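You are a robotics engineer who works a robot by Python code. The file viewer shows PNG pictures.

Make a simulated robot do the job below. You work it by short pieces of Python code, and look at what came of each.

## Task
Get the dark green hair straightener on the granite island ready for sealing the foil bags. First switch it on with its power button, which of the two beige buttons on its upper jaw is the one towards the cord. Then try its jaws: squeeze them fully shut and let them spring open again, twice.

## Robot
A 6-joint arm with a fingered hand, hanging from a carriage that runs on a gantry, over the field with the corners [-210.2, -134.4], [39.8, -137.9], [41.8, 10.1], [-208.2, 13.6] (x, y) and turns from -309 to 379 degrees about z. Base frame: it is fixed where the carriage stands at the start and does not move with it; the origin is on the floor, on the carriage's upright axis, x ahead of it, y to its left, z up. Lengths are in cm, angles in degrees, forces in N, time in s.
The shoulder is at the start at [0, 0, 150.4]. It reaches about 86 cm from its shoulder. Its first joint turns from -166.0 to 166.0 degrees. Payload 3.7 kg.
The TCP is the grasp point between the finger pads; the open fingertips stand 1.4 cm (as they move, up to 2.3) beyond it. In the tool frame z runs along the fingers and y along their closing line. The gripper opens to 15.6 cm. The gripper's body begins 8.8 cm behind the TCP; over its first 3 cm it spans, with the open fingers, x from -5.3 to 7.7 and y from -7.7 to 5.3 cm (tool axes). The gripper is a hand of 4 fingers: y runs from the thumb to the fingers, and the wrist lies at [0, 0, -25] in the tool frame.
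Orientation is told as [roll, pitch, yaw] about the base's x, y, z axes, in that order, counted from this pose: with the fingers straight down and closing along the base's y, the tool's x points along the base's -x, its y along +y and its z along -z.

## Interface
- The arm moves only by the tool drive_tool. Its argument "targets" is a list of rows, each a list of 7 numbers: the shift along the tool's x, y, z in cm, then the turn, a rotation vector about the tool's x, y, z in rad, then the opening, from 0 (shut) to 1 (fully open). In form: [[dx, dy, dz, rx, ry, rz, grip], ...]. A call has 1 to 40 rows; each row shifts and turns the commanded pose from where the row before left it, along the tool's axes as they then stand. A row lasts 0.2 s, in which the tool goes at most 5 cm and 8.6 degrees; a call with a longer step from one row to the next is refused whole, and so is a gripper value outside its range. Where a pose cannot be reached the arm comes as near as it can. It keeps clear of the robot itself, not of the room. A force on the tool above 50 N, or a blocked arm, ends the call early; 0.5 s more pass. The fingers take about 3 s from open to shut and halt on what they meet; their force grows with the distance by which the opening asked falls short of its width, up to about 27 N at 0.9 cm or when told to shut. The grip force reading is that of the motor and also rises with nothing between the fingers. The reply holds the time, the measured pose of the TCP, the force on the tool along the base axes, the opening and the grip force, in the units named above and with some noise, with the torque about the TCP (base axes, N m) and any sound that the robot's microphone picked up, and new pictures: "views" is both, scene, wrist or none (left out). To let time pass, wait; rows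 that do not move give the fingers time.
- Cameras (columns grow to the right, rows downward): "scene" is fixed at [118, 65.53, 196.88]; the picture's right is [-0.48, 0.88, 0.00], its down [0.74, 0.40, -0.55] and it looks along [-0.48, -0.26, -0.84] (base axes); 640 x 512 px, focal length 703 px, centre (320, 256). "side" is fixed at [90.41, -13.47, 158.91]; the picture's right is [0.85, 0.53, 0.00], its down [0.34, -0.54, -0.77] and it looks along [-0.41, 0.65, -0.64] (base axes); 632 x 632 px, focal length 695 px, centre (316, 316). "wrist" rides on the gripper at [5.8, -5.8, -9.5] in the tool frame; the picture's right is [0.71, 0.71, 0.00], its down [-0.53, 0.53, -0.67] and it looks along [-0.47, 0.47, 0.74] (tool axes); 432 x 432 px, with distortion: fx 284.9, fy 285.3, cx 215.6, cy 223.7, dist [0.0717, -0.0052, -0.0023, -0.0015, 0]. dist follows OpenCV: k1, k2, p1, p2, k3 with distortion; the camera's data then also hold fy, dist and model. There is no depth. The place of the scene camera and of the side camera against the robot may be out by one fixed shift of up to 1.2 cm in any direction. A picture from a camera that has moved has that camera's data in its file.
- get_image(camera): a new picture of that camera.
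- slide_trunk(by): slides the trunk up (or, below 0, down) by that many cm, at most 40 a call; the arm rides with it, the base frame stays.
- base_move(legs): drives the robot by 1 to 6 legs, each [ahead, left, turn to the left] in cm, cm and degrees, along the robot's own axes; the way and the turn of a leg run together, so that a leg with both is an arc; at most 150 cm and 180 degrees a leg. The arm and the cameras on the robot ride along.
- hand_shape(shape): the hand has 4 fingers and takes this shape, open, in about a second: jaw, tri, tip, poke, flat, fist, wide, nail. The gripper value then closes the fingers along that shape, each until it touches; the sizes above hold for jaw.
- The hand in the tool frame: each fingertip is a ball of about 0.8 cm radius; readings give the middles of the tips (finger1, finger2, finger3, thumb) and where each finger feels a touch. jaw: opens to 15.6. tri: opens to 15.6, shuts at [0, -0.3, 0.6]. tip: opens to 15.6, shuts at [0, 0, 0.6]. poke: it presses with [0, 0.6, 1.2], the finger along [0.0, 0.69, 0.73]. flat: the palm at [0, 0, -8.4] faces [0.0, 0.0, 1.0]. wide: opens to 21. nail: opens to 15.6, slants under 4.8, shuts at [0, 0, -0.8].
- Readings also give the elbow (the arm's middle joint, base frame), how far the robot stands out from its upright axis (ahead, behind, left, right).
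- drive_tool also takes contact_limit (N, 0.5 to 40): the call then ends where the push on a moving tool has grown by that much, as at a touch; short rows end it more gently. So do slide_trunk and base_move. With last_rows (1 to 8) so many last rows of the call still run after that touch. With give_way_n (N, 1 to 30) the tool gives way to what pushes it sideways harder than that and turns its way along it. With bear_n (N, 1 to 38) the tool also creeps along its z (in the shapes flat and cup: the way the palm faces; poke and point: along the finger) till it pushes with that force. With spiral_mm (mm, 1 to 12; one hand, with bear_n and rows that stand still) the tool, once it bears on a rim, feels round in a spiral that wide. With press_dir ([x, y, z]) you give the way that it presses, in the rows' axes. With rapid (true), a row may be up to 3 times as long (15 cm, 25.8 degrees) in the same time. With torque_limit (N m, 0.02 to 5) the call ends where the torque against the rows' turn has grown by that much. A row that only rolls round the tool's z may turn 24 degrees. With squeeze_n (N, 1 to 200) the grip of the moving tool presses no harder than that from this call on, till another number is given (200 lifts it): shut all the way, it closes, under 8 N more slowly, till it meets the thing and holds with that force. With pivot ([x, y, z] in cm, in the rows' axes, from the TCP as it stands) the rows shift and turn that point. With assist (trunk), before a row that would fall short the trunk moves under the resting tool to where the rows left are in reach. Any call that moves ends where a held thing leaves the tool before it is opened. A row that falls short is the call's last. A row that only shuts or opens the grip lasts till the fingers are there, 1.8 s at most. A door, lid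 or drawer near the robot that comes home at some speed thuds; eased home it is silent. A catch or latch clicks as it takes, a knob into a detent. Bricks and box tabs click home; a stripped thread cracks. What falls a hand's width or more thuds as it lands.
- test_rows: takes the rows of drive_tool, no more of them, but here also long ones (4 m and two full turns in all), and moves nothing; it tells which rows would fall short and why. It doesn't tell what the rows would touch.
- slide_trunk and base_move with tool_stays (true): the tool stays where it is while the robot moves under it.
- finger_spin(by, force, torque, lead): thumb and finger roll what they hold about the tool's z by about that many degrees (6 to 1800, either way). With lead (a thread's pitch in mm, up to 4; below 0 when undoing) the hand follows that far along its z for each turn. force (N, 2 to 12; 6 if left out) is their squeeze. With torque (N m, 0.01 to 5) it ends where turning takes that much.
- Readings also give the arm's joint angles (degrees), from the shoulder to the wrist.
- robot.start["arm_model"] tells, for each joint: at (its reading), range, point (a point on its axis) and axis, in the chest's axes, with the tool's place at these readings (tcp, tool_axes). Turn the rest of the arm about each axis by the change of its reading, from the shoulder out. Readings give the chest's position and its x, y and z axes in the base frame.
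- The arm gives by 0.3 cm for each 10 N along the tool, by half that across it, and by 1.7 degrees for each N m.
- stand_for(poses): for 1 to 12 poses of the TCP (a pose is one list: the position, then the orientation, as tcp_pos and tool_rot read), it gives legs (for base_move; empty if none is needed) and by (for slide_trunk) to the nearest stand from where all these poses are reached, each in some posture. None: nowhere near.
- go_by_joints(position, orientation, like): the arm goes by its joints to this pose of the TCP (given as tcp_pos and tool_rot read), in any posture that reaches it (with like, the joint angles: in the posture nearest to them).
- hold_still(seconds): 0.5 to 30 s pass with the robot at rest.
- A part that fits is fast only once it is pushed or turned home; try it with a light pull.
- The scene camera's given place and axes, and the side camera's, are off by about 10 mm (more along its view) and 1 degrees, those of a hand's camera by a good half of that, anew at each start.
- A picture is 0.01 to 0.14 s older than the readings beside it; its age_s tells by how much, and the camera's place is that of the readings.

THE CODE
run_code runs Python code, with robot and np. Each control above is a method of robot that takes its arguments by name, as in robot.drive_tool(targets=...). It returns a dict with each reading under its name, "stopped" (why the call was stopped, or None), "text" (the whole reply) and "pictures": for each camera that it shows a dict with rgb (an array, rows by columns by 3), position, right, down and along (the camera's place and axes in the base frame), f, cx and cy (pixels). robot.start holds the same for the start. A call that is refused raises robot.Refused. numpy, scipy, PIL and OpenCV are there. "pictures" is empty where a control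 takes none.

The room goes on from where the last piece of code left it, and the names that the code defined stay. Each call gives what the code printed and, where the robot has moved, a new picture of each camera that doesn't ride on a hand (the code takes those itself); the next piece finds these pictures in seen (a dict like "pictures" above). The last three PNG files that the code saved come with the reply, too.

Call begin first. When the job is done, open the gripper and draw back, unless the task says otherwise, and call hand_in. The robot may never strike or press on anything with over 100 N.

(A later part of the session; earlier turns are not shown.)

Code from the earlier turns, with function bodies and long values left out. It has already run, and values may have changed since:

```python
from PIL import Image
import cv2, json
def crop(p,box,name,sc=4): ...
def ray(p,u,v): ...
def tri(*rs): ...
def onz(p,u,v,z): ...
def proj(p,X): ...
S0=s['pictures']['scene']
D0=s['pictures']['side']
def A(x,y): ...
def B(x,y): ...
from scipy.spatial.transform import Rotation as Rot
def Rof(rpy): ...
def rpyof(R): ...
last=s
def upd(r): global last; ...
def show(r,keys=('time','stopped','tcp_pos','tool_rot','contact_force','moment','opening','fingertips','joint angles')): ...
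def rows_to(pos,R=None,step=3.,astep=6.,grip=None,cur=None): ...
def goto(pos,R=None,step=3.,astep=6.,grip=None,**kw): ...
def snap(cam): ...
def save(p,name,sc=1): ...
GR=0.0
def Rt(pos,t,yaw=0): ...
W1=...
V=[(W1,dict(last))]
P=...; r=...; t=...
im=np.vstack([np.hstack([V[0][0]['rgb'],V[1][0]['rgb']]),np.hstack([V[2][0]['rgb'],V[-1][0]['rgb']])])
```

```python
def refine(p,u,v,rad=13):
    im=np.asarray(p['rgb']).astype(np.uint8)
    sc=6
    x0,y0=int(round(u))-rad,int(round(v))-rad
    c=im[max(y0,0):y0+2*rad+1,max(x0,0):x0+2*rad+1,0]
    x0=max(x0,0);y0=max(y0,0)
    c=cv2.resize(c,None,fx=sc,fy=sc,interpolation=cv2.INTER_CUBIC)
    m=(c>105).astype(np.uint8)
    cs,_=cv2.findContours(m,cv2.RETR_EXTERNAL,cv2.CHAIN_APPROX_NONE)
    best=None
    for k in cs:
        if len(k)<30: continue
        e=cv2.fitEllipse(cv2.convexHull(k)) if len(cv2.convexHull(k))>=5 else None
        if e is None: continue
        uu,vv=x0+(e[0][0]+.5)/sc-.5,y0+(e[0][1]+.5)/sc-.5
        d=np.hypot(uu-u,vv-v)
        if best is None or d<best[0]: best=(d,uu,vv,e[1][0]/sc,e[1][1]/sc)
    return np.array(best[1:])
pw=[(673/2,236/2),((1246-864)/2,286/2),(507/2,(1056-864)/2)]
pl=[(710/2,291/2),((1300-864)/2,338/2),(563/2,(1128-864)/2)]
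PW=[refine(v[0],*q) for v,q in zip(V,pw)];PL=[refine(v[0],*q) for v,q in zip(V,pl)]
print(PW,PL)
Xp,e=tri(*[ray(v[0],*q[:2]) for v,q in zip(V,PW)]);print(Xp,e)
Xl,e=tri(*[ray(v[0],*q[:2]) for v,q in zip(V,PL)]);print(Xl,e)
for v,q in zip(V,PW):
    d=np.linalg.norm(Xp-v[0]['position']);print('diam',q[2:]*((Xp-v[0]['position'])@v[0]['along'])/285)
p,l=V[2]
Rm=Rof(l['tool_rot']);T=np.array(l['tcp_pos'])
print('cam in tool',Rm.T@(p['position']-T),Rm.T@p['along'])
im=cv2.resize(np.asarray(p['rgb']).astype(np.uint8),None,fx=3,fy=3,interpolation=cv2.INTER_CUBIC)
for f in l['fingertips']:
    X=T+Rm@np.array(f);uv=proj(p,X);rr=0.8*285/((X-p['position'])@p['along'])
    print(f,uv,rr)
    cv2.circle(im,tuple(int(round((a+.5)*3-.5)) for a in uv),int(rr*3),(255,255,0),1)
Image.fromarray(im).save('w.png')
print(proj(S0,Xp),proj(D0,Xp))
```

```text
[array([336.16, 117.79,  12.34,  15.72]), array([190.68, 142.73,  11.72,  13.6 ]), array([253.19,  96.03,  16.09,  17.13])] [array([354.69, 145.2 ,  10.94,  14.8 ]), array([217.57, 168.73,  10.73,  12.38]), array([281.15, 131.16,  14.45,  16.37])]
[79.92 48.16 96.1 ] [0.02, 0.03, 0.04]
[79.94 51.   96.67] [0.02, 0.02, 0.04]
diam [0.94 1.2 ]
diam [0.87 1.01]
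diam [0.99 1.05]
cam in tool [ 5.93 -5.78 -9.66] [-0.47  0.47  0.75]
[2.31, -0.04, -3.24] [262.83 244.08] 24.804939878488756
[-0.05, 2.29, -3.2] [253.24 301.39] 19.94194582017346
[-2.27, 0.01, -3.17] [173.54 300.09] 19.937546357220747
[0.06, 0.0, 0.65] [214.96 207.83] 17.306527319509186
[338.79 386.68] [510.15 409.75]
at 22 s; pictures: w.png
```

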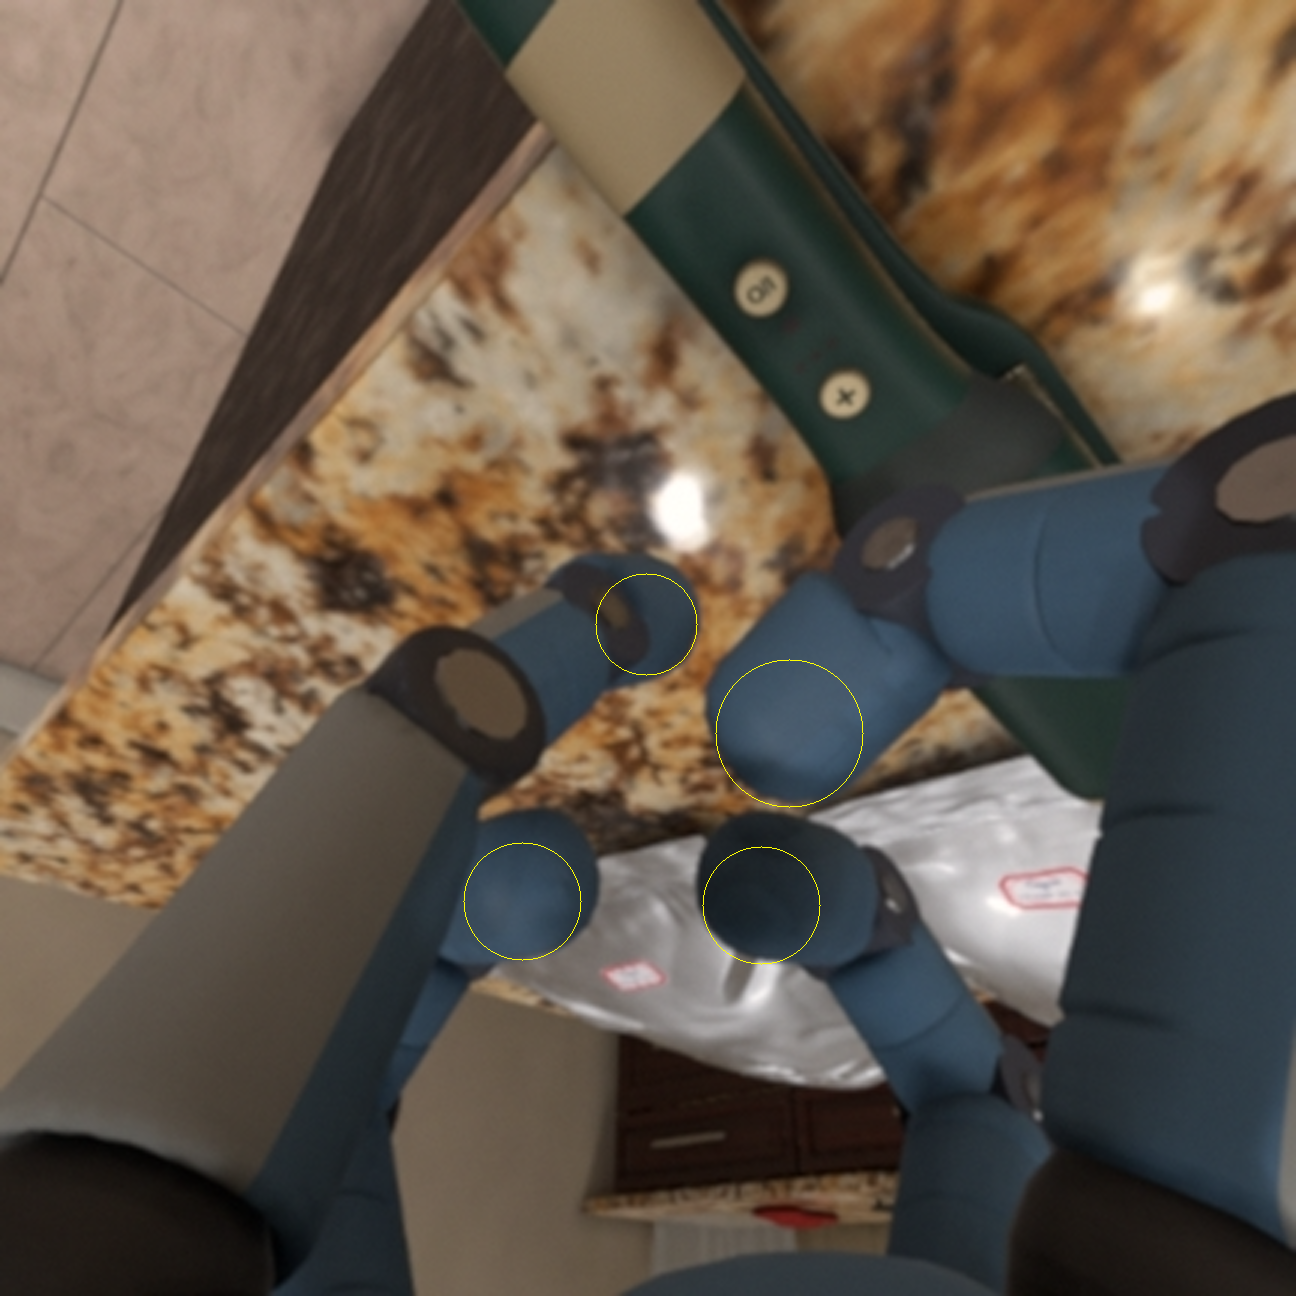

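```python
def view(P,t,yaw):
    R=Rt(P,t,yaw)
    rows=rows_to(P,R,step=2,astep=8)
    tt=robot.test_rows(targets=rows)
    if 'every row' not in tt['text']: print(P,tt['text']);return None
    r=goto(P,R,step=2,astep=8);r=upd(robot.hold_still(seconds=0.5));show(r,('tcp_pos','tool_rot','joint angles','contact_force'))
    V.append((snap('wrist'),dict(last)));return True
view([80,46,105],12,-90)
view([83,49,105],12,-90)
view([80,48,105],12,0)
view([80,46,105],12,90)
view([78,50,105],12,90)
view([80,47,105],12,170)
def sheet(ps,name,n=3,sc=1.4):
    ims=[np.asarray(p['rgb']).astype(np.uint8) for p in ps]
    while len(ims)%n: ims.append(ims[0]*0)
    im=np.vstack([np.hstack(ims[i:i+n]) for i in range(0,len(ims),n)])
    Image.fromarray(cv2.resize(im,None,fx=sc,fy=sc,interpolation=cv2.INTER_CUBIC)).save(name)
sheet([v[0] for v in V[3:]],'w.png')
for v in V[3:]:
    a=proj(v[0],Xp);b=proj(v[0],Xl)
    print(a,b)
```

```text
{'tcp_pos': [80.01, 46.14, 104.89], 'tool_rot': [8.5, 8.1, -89.8], 'joint angles': [-43.3, 38.5, 0.0, 81.8, -0.4, -108.6, 44.1], 'contact_force': [0.0, -0.7, -0.5]}
{'tcp_pos': [82.95, 49.03, 105.21], 'tool_rot': [9.0, 8.2, -89.2], 'joint angles': [-43.3, 45.7, 0.0, 67.7, -0.8, -101.2, 44.0], 'contact_force': [0.5, 0.9, -0.2]}
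{'tcp_pos': [79.95, 48.0, 104.74], 'tool_rot': [8.4, -8.6, -0.7], 'joint angles': [-44.8, 40.5, 0.0, 77.5, -0.8, -106.1, -44.3], 'contact_force': [-0.2, 0.2, 0.3]}
{'tcp_pos': [80.06, 45.99, 105.02], 'tool_rot': [-8.7, -8.2, 90.5], 'joint angles': [-43.2, 38.4, 0.0, 82.1, 0.5, -108.6, -137.3], 'contact_force': [-0.6, 0.1, -0.4]}
{'tcp_pos': [77.89, 50.1, 105.08], 'tool_rot': [-8.2, -9.0, 91.1], 'joint angles': [-47.7, 40.4, 0.0, 78.1, 0.6, -106.3, -133.3], 'contact_force': [0.2, 0.0, -1.0]}
[80, 47, 105] would fall short: row 6, 7, 8, 9, 10 (row 6: joint 6 at its end (1 is at the shoulder); short by 0.4 cm and 5.0 degrees; another posture of the arm reaches the last pose; with assist the robot looks for a place from which the rows are in reach)
fingertips at the last pose, as now bent (base frame): [[81.8, 46.0, 108.4], [79.2, 44.2, 107.7], [77.3, 46.9, 107.8], [80.1, 47.0, 104.4]]
[210.87 107.24] [246.88  71.43]
[140.95 107.15] [172.11  70.84]
[217.53 105.03] [247.68 138.7 ]
[220.74 151.94] [192.53 177.32]
[243.05  85.17] [207.94 120.03]
at 35 s; pictures: scene, side, w.png
```

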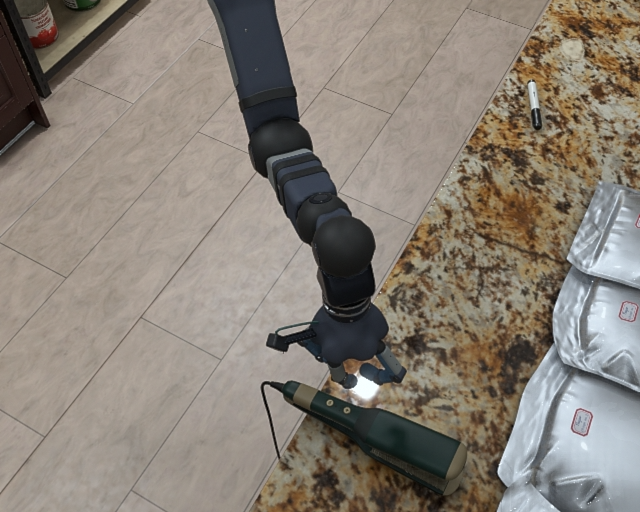

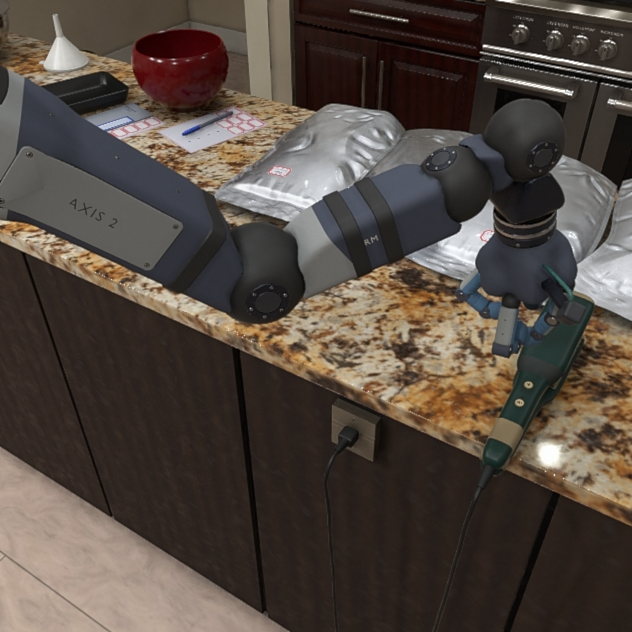

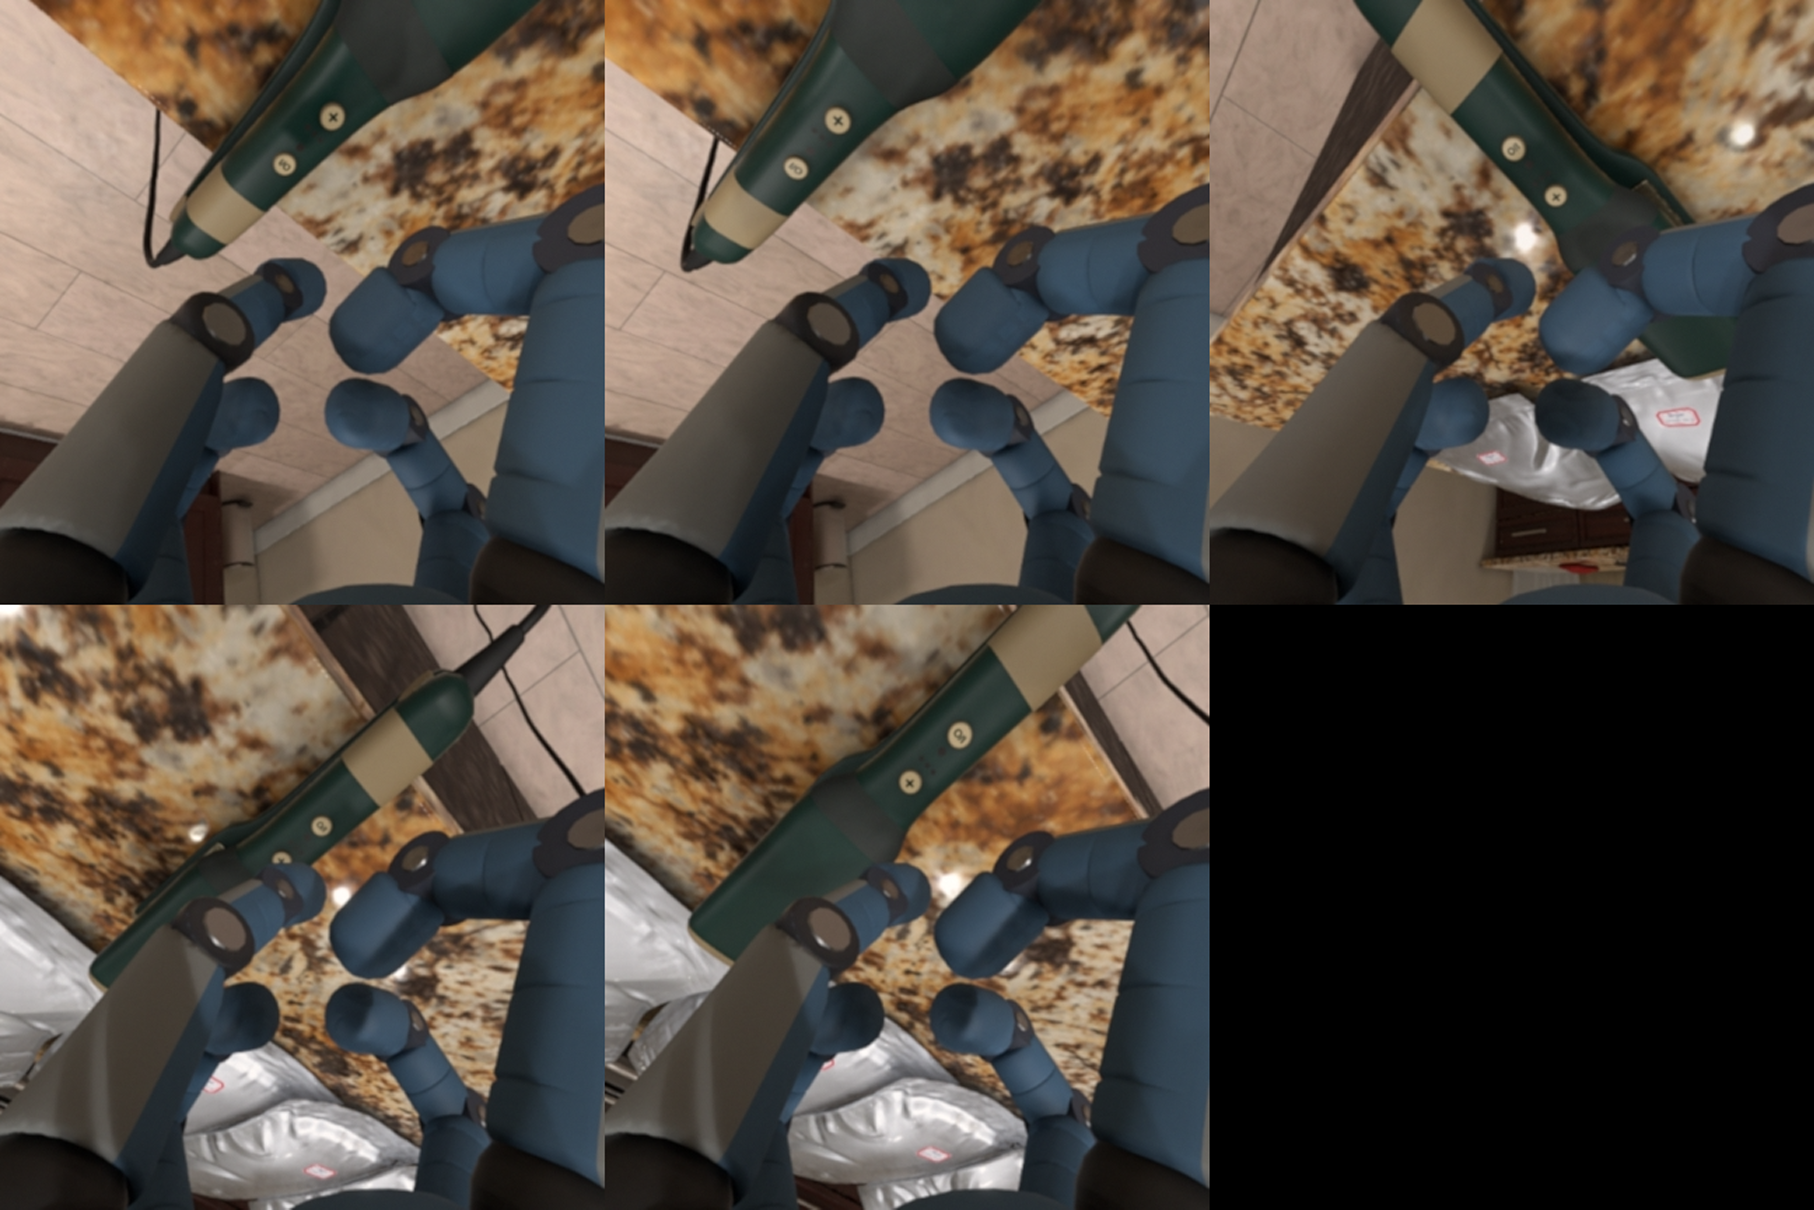

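```python
from scipy.optimize import least_squares
pw2=[(284,163),(796-605,167),(1513-1210,148),(321,826-605),(959-605,735-605)]
pl2=[(333,117),(837-605,120),(1556-1210,196),None,(910-605,782-605)]
PW=PW[:3]+[refine(v[0],q[0]/1.4,q[1]/1.4) for v,q in zip(V[3:],pw2)]
PL=PL[:3]+[None if q is None else refine(v[0],q[0]/1.4,q[1]/1.4) for v,q in zip(V[3:],pl2)]
print(PW,PL)
def corr(p,c):
    M=np.array([p['right'],p['down'],p['along']],float).T
    q=dict(p);q['position']=np.array(p['position'])+M@c[:3]
    M2=M@Rot.from_rotvec(np.radians(c[3:6])).as_matrix()
    q['right'],q['down'],q['along']=M2.T
    return q
def res(x):
    o=[]
    for v,a,b in zip(V,PW,PL):
        q=corr(v[0],x[:6])
        o+=list((proj(q,x[6:9])-a[:2])/1.0)
        if b is not None:o+=list((proj(q,x[9:12])-b[:2])/1.0)
    o+=list(x[:3]/0.35)+list(x[3:6]/0.5)
    return np.array(o)
f=least_squares(res,np.r_[np.zeros(6),Xp,Xl])
print(f.x,'\n',f.fun,'\n',np.sqrt(np.diag(np.linalg.inv(f.jac.T@f.jac))))
C=f.x[:6];XP=f.x[6:9];XL=f.x[9:12]
p,l=V[-1];p=corr(p,C)
Rm=Rof(l['tool_rot']);T=np.array(l['tcp_pos'])
im=cv2.resize(np.asarray(p['rgb']).astype(np.uint8),None,fx=3,fy=3,interpolation=cv2.INTER_CUBIC)
for ff in l['fingertips']:
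    X=T+Rm@np.array(ff);uv=proj(p,X);rr=0.8*285/((X-p['position'])@p['along'])
    cv2.circle(im,tuple(int(round((a+.5)*3-.5)) for a in uv),int(rr*3),(255,255,0),1)
Image.fromarray(im).save('w.png')
```

```text
[array([336.16, 117.79,  12.34,  15.72]), array([190.68, 142.73,  11.72,  13.6 ]), array([253.19,  96.03,  16.09,  17.13]), array([202.81, 117.06,  14.84,  15.71]), array([135.88, 119.76,  14.38,  17.84]), array([216.61, 105.77,  15.8 ,  16.66]), array([229.18, 157.75,  13.37,  13.8 ]), array([253.23,  92.76,  16.73,  18.84])] [array([354.69, 145.2 ,  10.94,  14.8 ]), array([217.57, 168.73,  10.73,  12.38]), array([281.15, 131.16,  14.45,  16.37]), array([237.09,  83.36,  16.13,  17.66]), array([165.7 ,  85.84,  16.82,  19.25]), array([246.86, 139.66,  14.15,  15.2 ]), None, array([217.81, 126.3 ,  15.12,  15.86])]
[ 0.01 -0.35 -0.3   0.31 -0.37  0.21 79.63 47.7  95.94 79.67 50.55 96.5 ] 
 [-0.12 -0.53 -0.11 -0.45 -0.43  0.34 -0.38  0.38 -0.14  0.34 -0.23  0.25
  0.94  1.14  0.87  1.22 -0.41 -1.04 -0.48 -1.13  0.28 -0.58  0.16 -0.82
  0.53 -0.03 -0.37  0.31 -0.16  0.42  0.04 -1.   -0.87  0.63 -0.74  0.41] 
 [0.12 0.26 0.27 0.39 0.32 0.27 0.06 0.06 0.39 0.06 0.07 0.39]
at 35 s; pictures: w.png
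```

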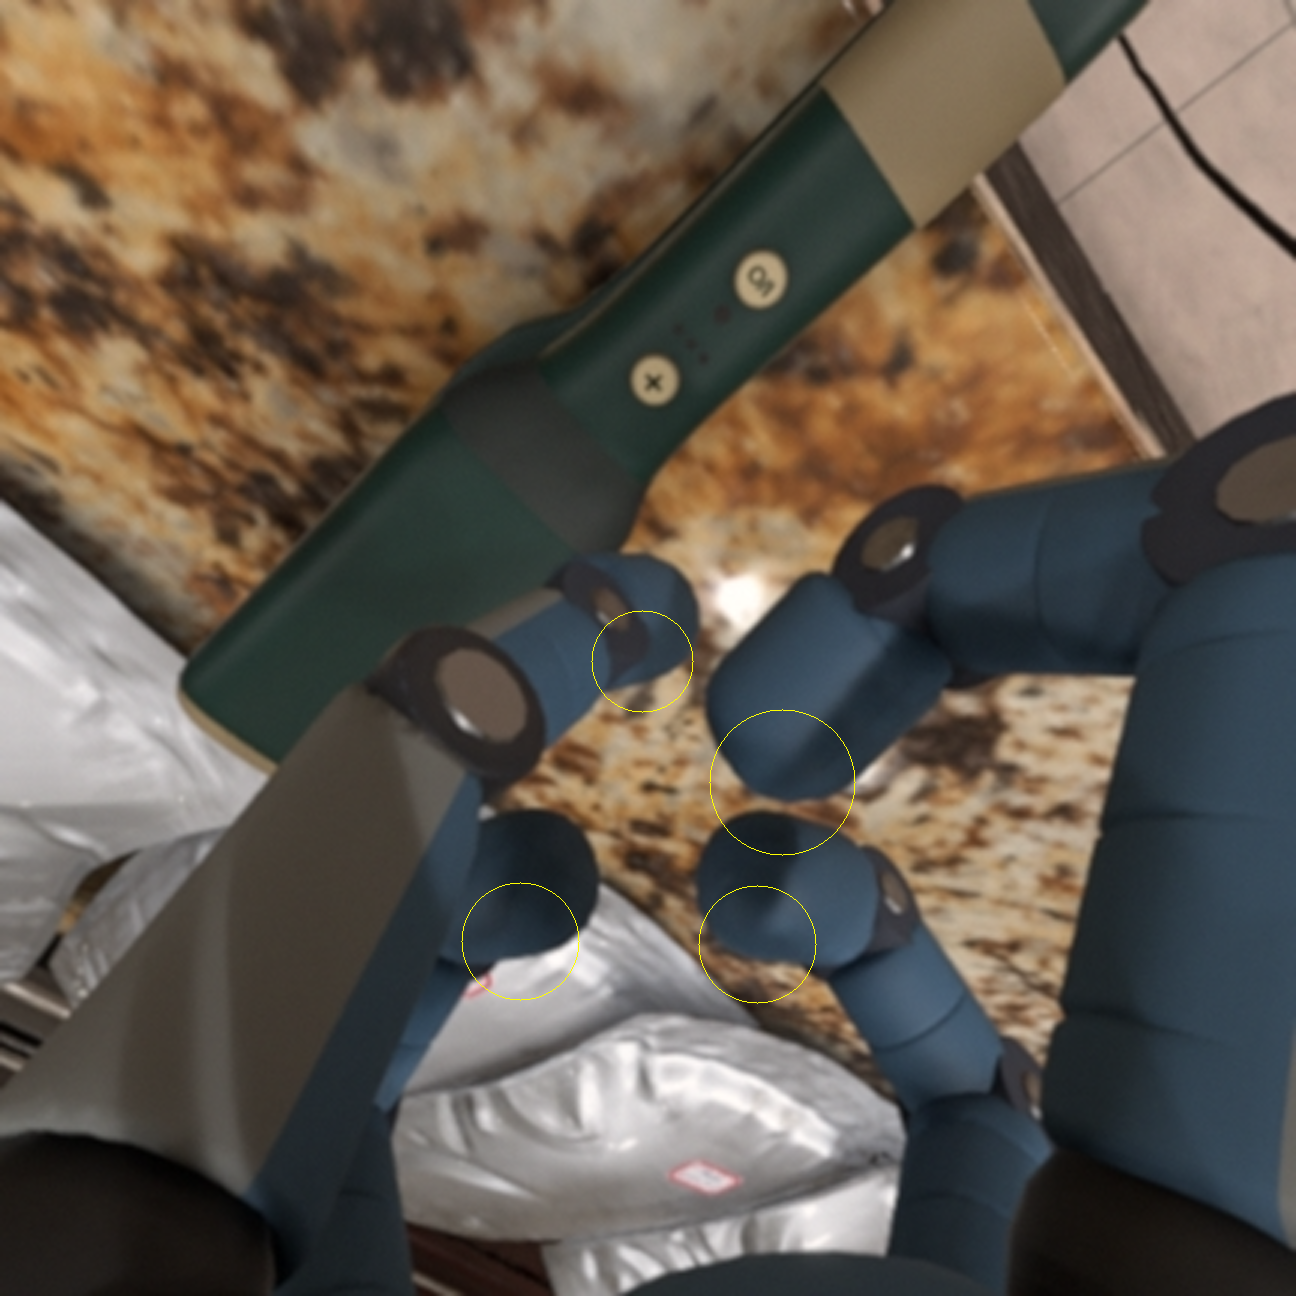

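```python
tipobs=np.array([(785,722),(760,888),(533,885),(642,615)])/3-1/3
def res2(x):
    o=list(res(x))
    p,l=V[-1];q=corr(p,x[:6]);Rm=Rof(l['tool_rot']);T=np.array(l['tcp_pos'])
    for ff,ob in zip(l['fingertips'],tipobs):
        o+=list((proj(q,T+Rm@np.array(ff))-ob)/3.)
    return np.array(o)
f=least_squares(res2,f.x)
print(f.x,'\n',f.fun,'\n',np.sqrt(np.diag(np.linalg.inv(f.jac.T@f.jac))))
C=f.x[:6];XP=f.x[6:9];XL=f.x[9:12]
# correct the fixed cameras by a rotation so that they hit the power button
def fixcam(p,uv,X):
    o,d=ray(p,*uv);d2=(X-o)/np.linalg.norm(X-o)
    ax=np.cross(d,d2);Rr=Rot.from_rotvec(ax).as_matrix()
    q=dict(p)
    for k in('right','down','along'):q[k]=Rr@np.array(p[k])
    return q
S1=fixcam(S0,(250+398/5-.5,350+264/5-.5),XP);D1=fixcam(D0,(450+347/5-.5,270+664/5-.5),XP)
def A(x,y):return ray(S1,250+x/5-.5,350+y/5-.5)
def B(x,y):return ray(D1,450+x/5-.5,270+y/5-.5)
for n,a,b in [('plus',(484,301),(393,574)),('cordroot',(165,195),(200,985)),('tipL',(1052,462),(525,105)),('tipR',(978,645),(722,175)),('darkband',(610,370),(455,450))]:
    print(n,*tri(A(*a),B(*b)))
# counter features through wrist views
def Wc(i):return corr(V[i][0],C)
print('edge/ blob', tri(ray(Wc(0),535/2,330/2),ray(Wc(1),(1205-864)/2,355/2),ray(Wc(2),410/2,(1175-864)/2),ray(Wc(3),435/1.4,165/1.4)))
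for z in(91,91.5,92):print(z,onz(Wc(7),1000/3,200/3,z),onz(Wc(7),1160/3,440/3,z),onz(Wc(3),270/1.4,208/1.4,z))
```

```text
[-0.08  0.25 -0.87  0.33 -0.14  0.36 79.5  47.58 96.87 79.54 50.4  97.43] 
 [-0.17 -0.66 -0.21 -0.63 -0.57  0.62 -0.55  0.63  0.13  0.23 -0.01  0.14
  1.17  1.07  1.15  1.18 -0.58 -1.   -0.61 -1.1   0.36 -0.57  0.21 -0.8
  0.47 -0.03 -0.28  0.08 -0.06  0.31 -0.24  0.71 -2.5   0.65 -0.29  0.71
 -0.66  0.22 -0.5   0.01 -0.29  0.17  0.33  1.12] 
 [0.09 0.1  0.1  0.38 0.25 0.22 0.03 0.03 0.13 0.03 0.04 0.13]
plus [79.52 50.49 97.42] [0.01, 0.01]
cordroot [79.59 39.42 93.48] [0.07, 0.07]
tipL [76.97 67.26 99.74] [0.06, 0.06]
tipR [82.5  67.44 99.35] [0.22, 0.22]
darkband [79.67 54.82 97.97] [0.21, 0.21]
edge/ blob (array([89.39, 52.7 , 90.08]), [0.34, 0.37, 0.34, 0.7])
91 [76.04 44.01 91.  ] [68.18 43.97 91.  ] [82.92 43.9  91.  ]
91.5 [76.18 43.98 91.5 ] [68.48 43.93 91.5 ] [82.7  44.04 91.5 ]
92 [76.31 43.94 92.  ] [68.78 43.9  92.  ] [82.48 44.18 92.  ]
at 35 s; pictures: none, as the robot has not moved
```

```python
n=np.array([0,-0.195,0.981])
RP=Rt(XP,12,90)
tipT=np.array([0.02,0.02,0.62])
def tcp_for(X,gap,R): return X+n*(0.8+gap)-R@tipT
goto(tcp_for(XP,4,RP),RP,step=1.5,contact_limit=3)
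r=goto(tcp_for(XP,1.5,RP),RP,step=1,contact_limit=3);r=upd(robot.hold_still(seconds=0.5));print(r['text'])
print(tcp_for(XP,1.5,RP))
w=snap('wrist');save(w,'w.png',2)
sc_=snap('scene');sd_=snap('side')
crop(sc_,(250,330,490,512),'a.png',4);crop(sd_,(450,270,632,500),'b.png',4)
q=corr(w,C);print(proj(q,XP),refine(w,*proj(q,XP)))
```

```text
time: 39.1
tcp_pos: [79.55, 47.13, 99.73]
tool_rot: [-8.6, -8.3, 90.4]
contact_force: [0.2, 0.5, -0.1]
mean force: [0.1, -0.09, 0.13]
moment: [0.03, 0.04, -0.04]
opening: 0.0
grasp_force: 0.1
shape: poke
fingertips: [[2.31, -0.04, -3.24], [-0.05, 2.29, -3.2], [-2.27, 0.01, -3.17], [0.06, 0.0, 0.65]]
joint angles: [-44.4, 36.0, 0.0, 75.0, -0.1, -99.0, -135.3]
elbow: [57.31, 25.35, 117.99]
trunk travel left (down, up): [-50.1, 17.8]
robot x, y, heading: [40.72, 9.39, 0.1]
stands out: [45.0, 9.4, 45.4, 9.4]
chest position: [40.94, 9.25, 143.36]
chest axes: [[1.0, 0.0, 0.0], [0.0, 1.0, 0.0], [0.0, 0.0, 1.0]]
[79.43 47.06 99.73]
[222.54 183.77] [216.7  180.82   4.66   9.19]
at 39 s; pictures: scene, side, w.png, a.png, b.png
```

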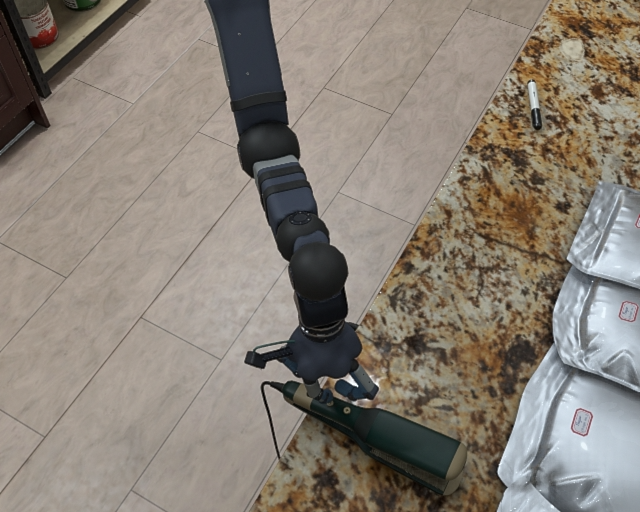

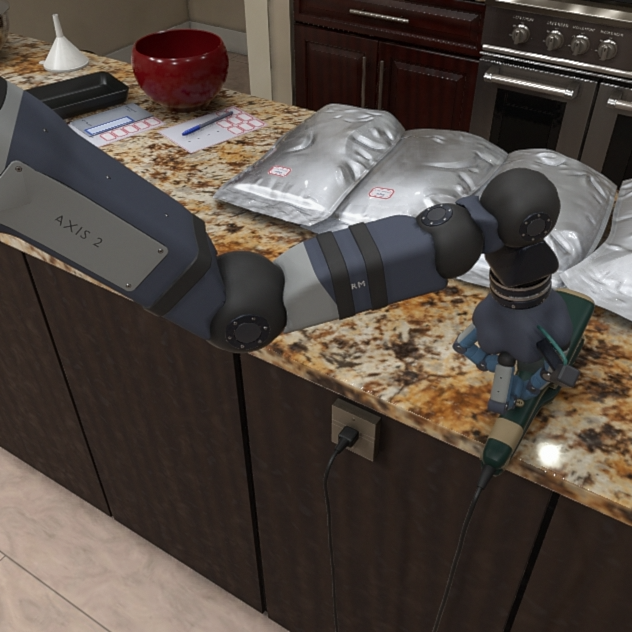

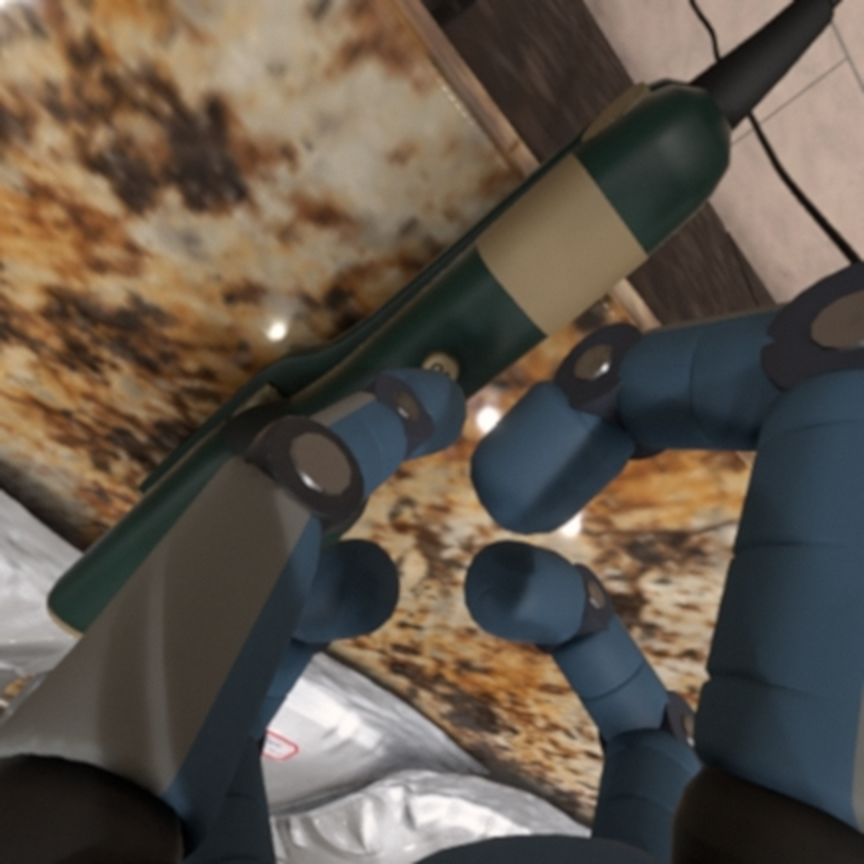

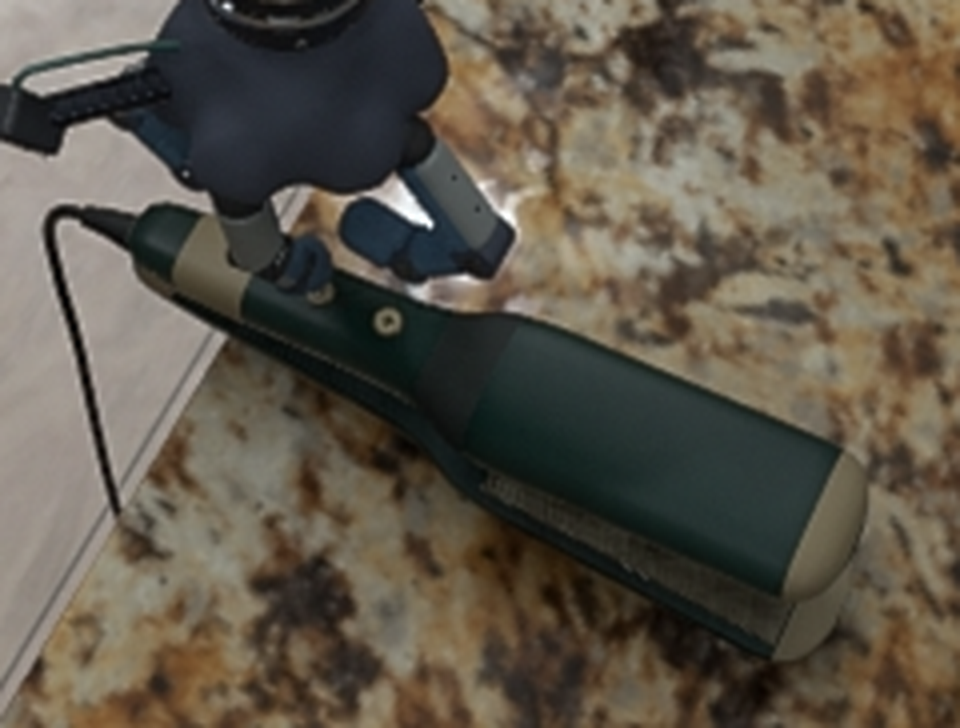

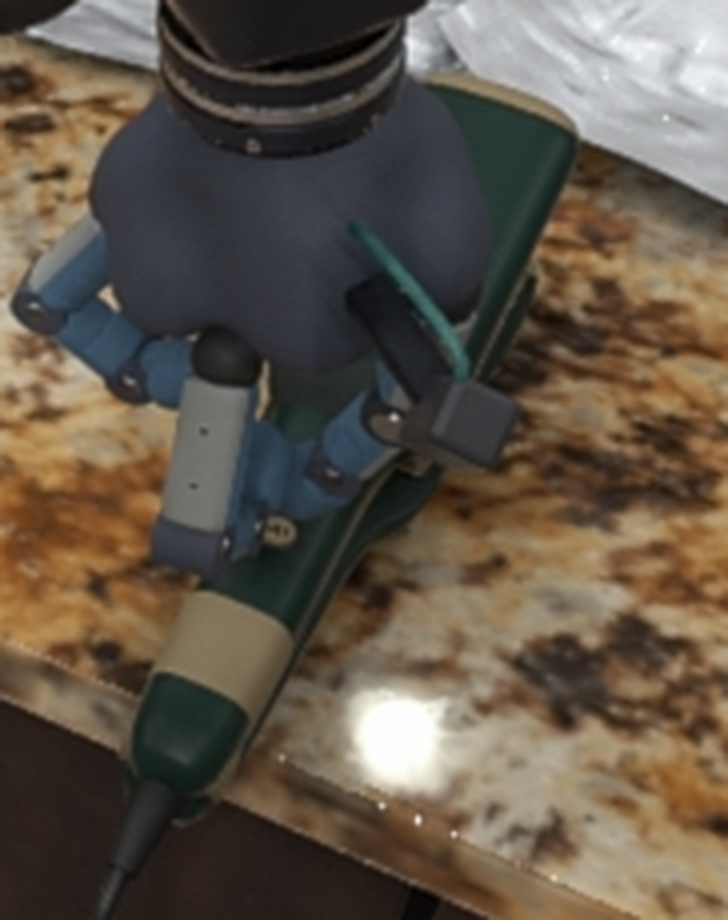

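```python
def brief(r):
    t=r['text'].split('\n')
    print(' | '.join(x for x in t if not any(x.startswith(k) for k in('shape','joint','elbow','trunk','robot x','stands','chest','opening','grasp','tool_rot'))))
def step(d,nrows=1,extra=0,**kw):
    Rm=Rof(last['tool_rot']);v=Rm.T@np.array(d,float)/nrows
    rows=[[*map(float,v),0,0,0,GR]]*nrows+[[0,0,0,0,0,0,GR]]*extra
    r=upd(robot.drive_tool(targets=rows,**kw));brief(r);return r
tgt=tcp_for(XP,-0.6,RP)+np.array([0.03,0.03,0])
r=step(tgt-np.array(last['tcp_pos']),nrows=18,contact_limit=1.5)
r=upd(robot.hold_still(seconds=0.5));brief(r)
print('expected touch',tcp_for(XP,0,RP))
def look():
    global w,sc_,sd_
    w=snap('wrist');save(w,'w.png',2)
    sc_=snap('scene');sd_=snap('side')
    crop(sc_,(250,330,490,512),'a.png',4);crop(sd_,(450,270,632,500),'b.png',4)
look()
```

```text
time: 43.3 | tcp_pos: [79.4, 47.35, 98.1] | contact_force: [-0.3, -0.7, 0.8] | moment: [0.04, -0.04, 0.01] | fingertips: [[2.31, -0.04, -3.24], [-0.05, 2.29, -3.2], [-2.27, 0.01, -3.17], [0.06, 0.0, 0.65]] | touch: [-, -, -, [-0.42, -0.08, 1.51]] | heard: click | stopped in row 18: the force on the tool changed by as much as was asked; the commanded pose now lies on the row's line, as far along as the tool got
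time: 43.8 | tcp_pos: [79.41, 47.35, 98.1] | contact_force: [-0.1, -0.9, 1.1] | mean force: [0.27, -0.48, 1.7] | moment: [0.01, -0.02, -0.01] | fingertips: [[2.31, -0.04, -3.24], [-0.05, 2.29, -3.2], [-2.27, 0.01, -3.17], [0.06, 0.0, 0.65]] | touch: [-, -, -, [-0.49, -0.03, 1.49]]
expected touch [79.43 47.35 98.26]
at 44 s; pictures: scene, side, w.png, a.png, b.png
```

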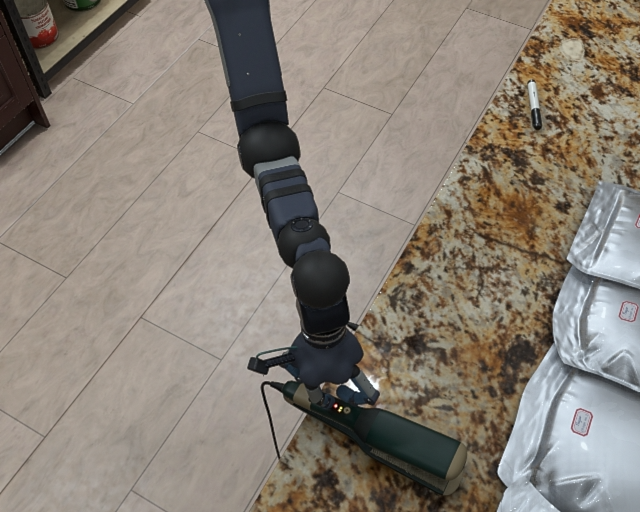

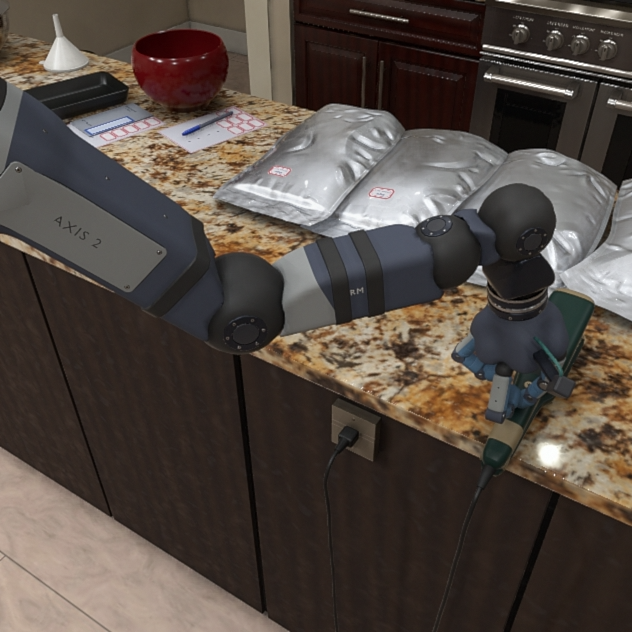

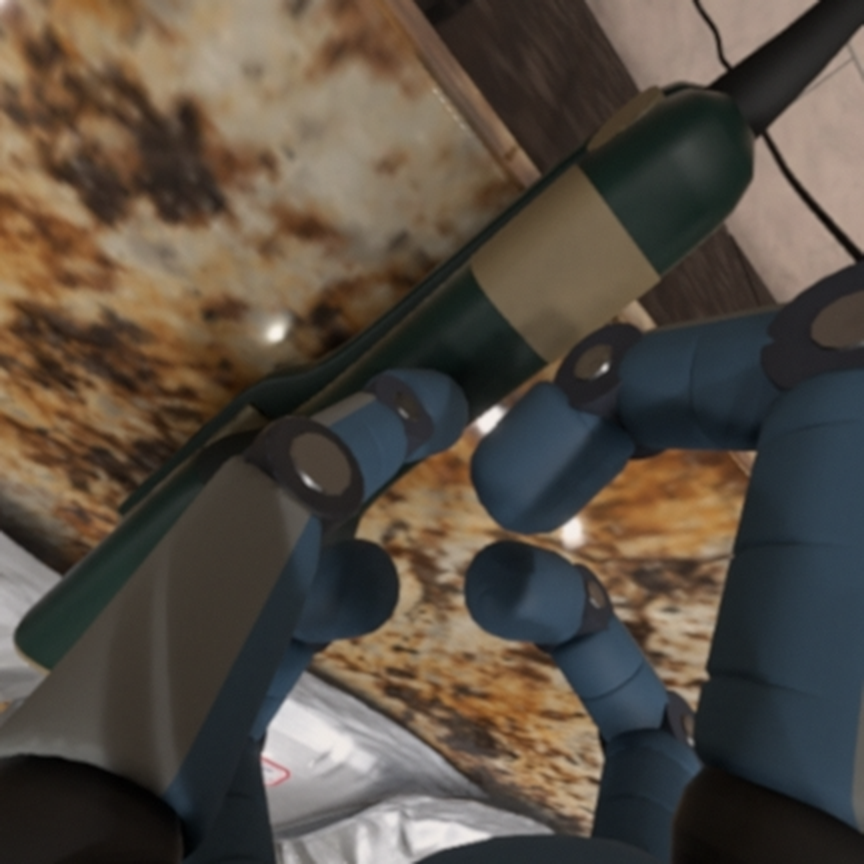

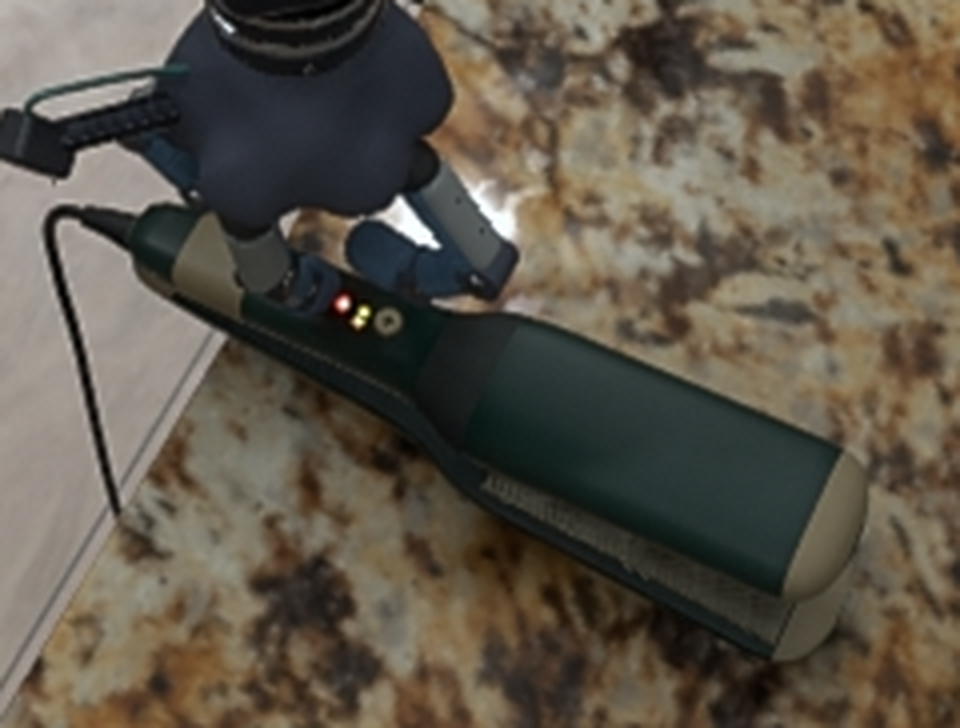

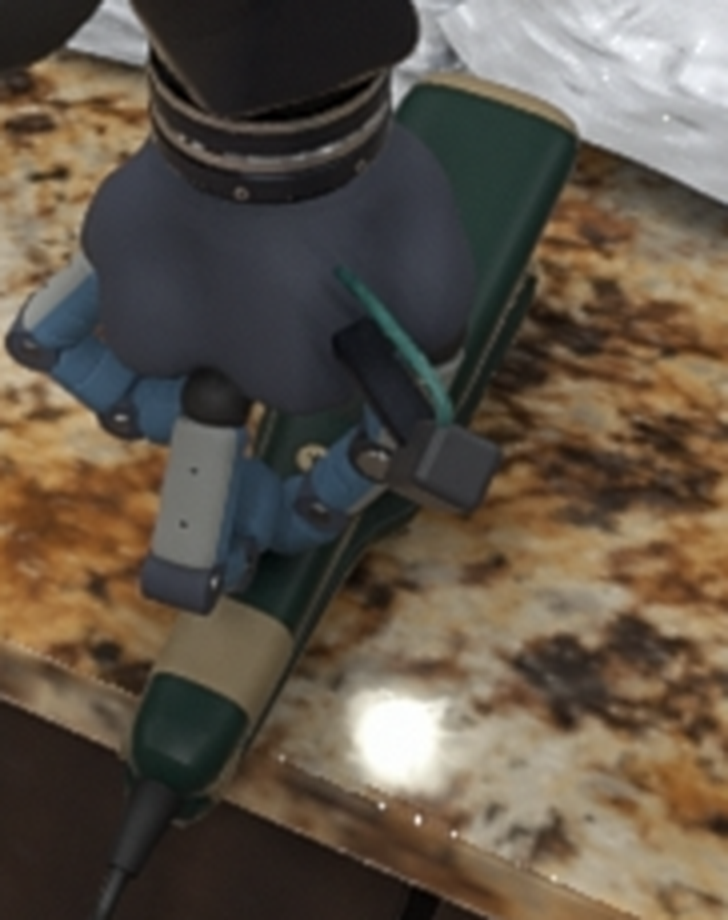

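```python
r=step(n*6,nrows=6)
r=upd(robot.hold_still(seconds=1));brief(r)
look()
```

```text
time: 45.5 | tcp_pos: [79.42, 46.24, 103.73] | contact_force: [0.4, -0.3, -1.3] | moment: [0.0, -0.01, 0.01] | fingertips: [[2.31, -0.04, -3.24], [-0.05, 2.29, -3.2], [-2.27, 0.01, -3.17], [0.06, 0.0, 0.65]]
time: 46.5 | tcp_pos: [79.45, 46.25, 103.74] | contact_force: [0.4, 0.0, -0.4] | mean force: [0.16, 0.05, 0.05] | moment: [-0.01, -0.02, 0.02] | fingertips: [[2.31, -0.04, -3.24], [-0.05, 2.29, -3.2], [-2.27, 0.01, -3.17], [0.06, 0.0, 0.65]]
at 46 s; pictures: scene, side, w.png, a.png, b.png
```

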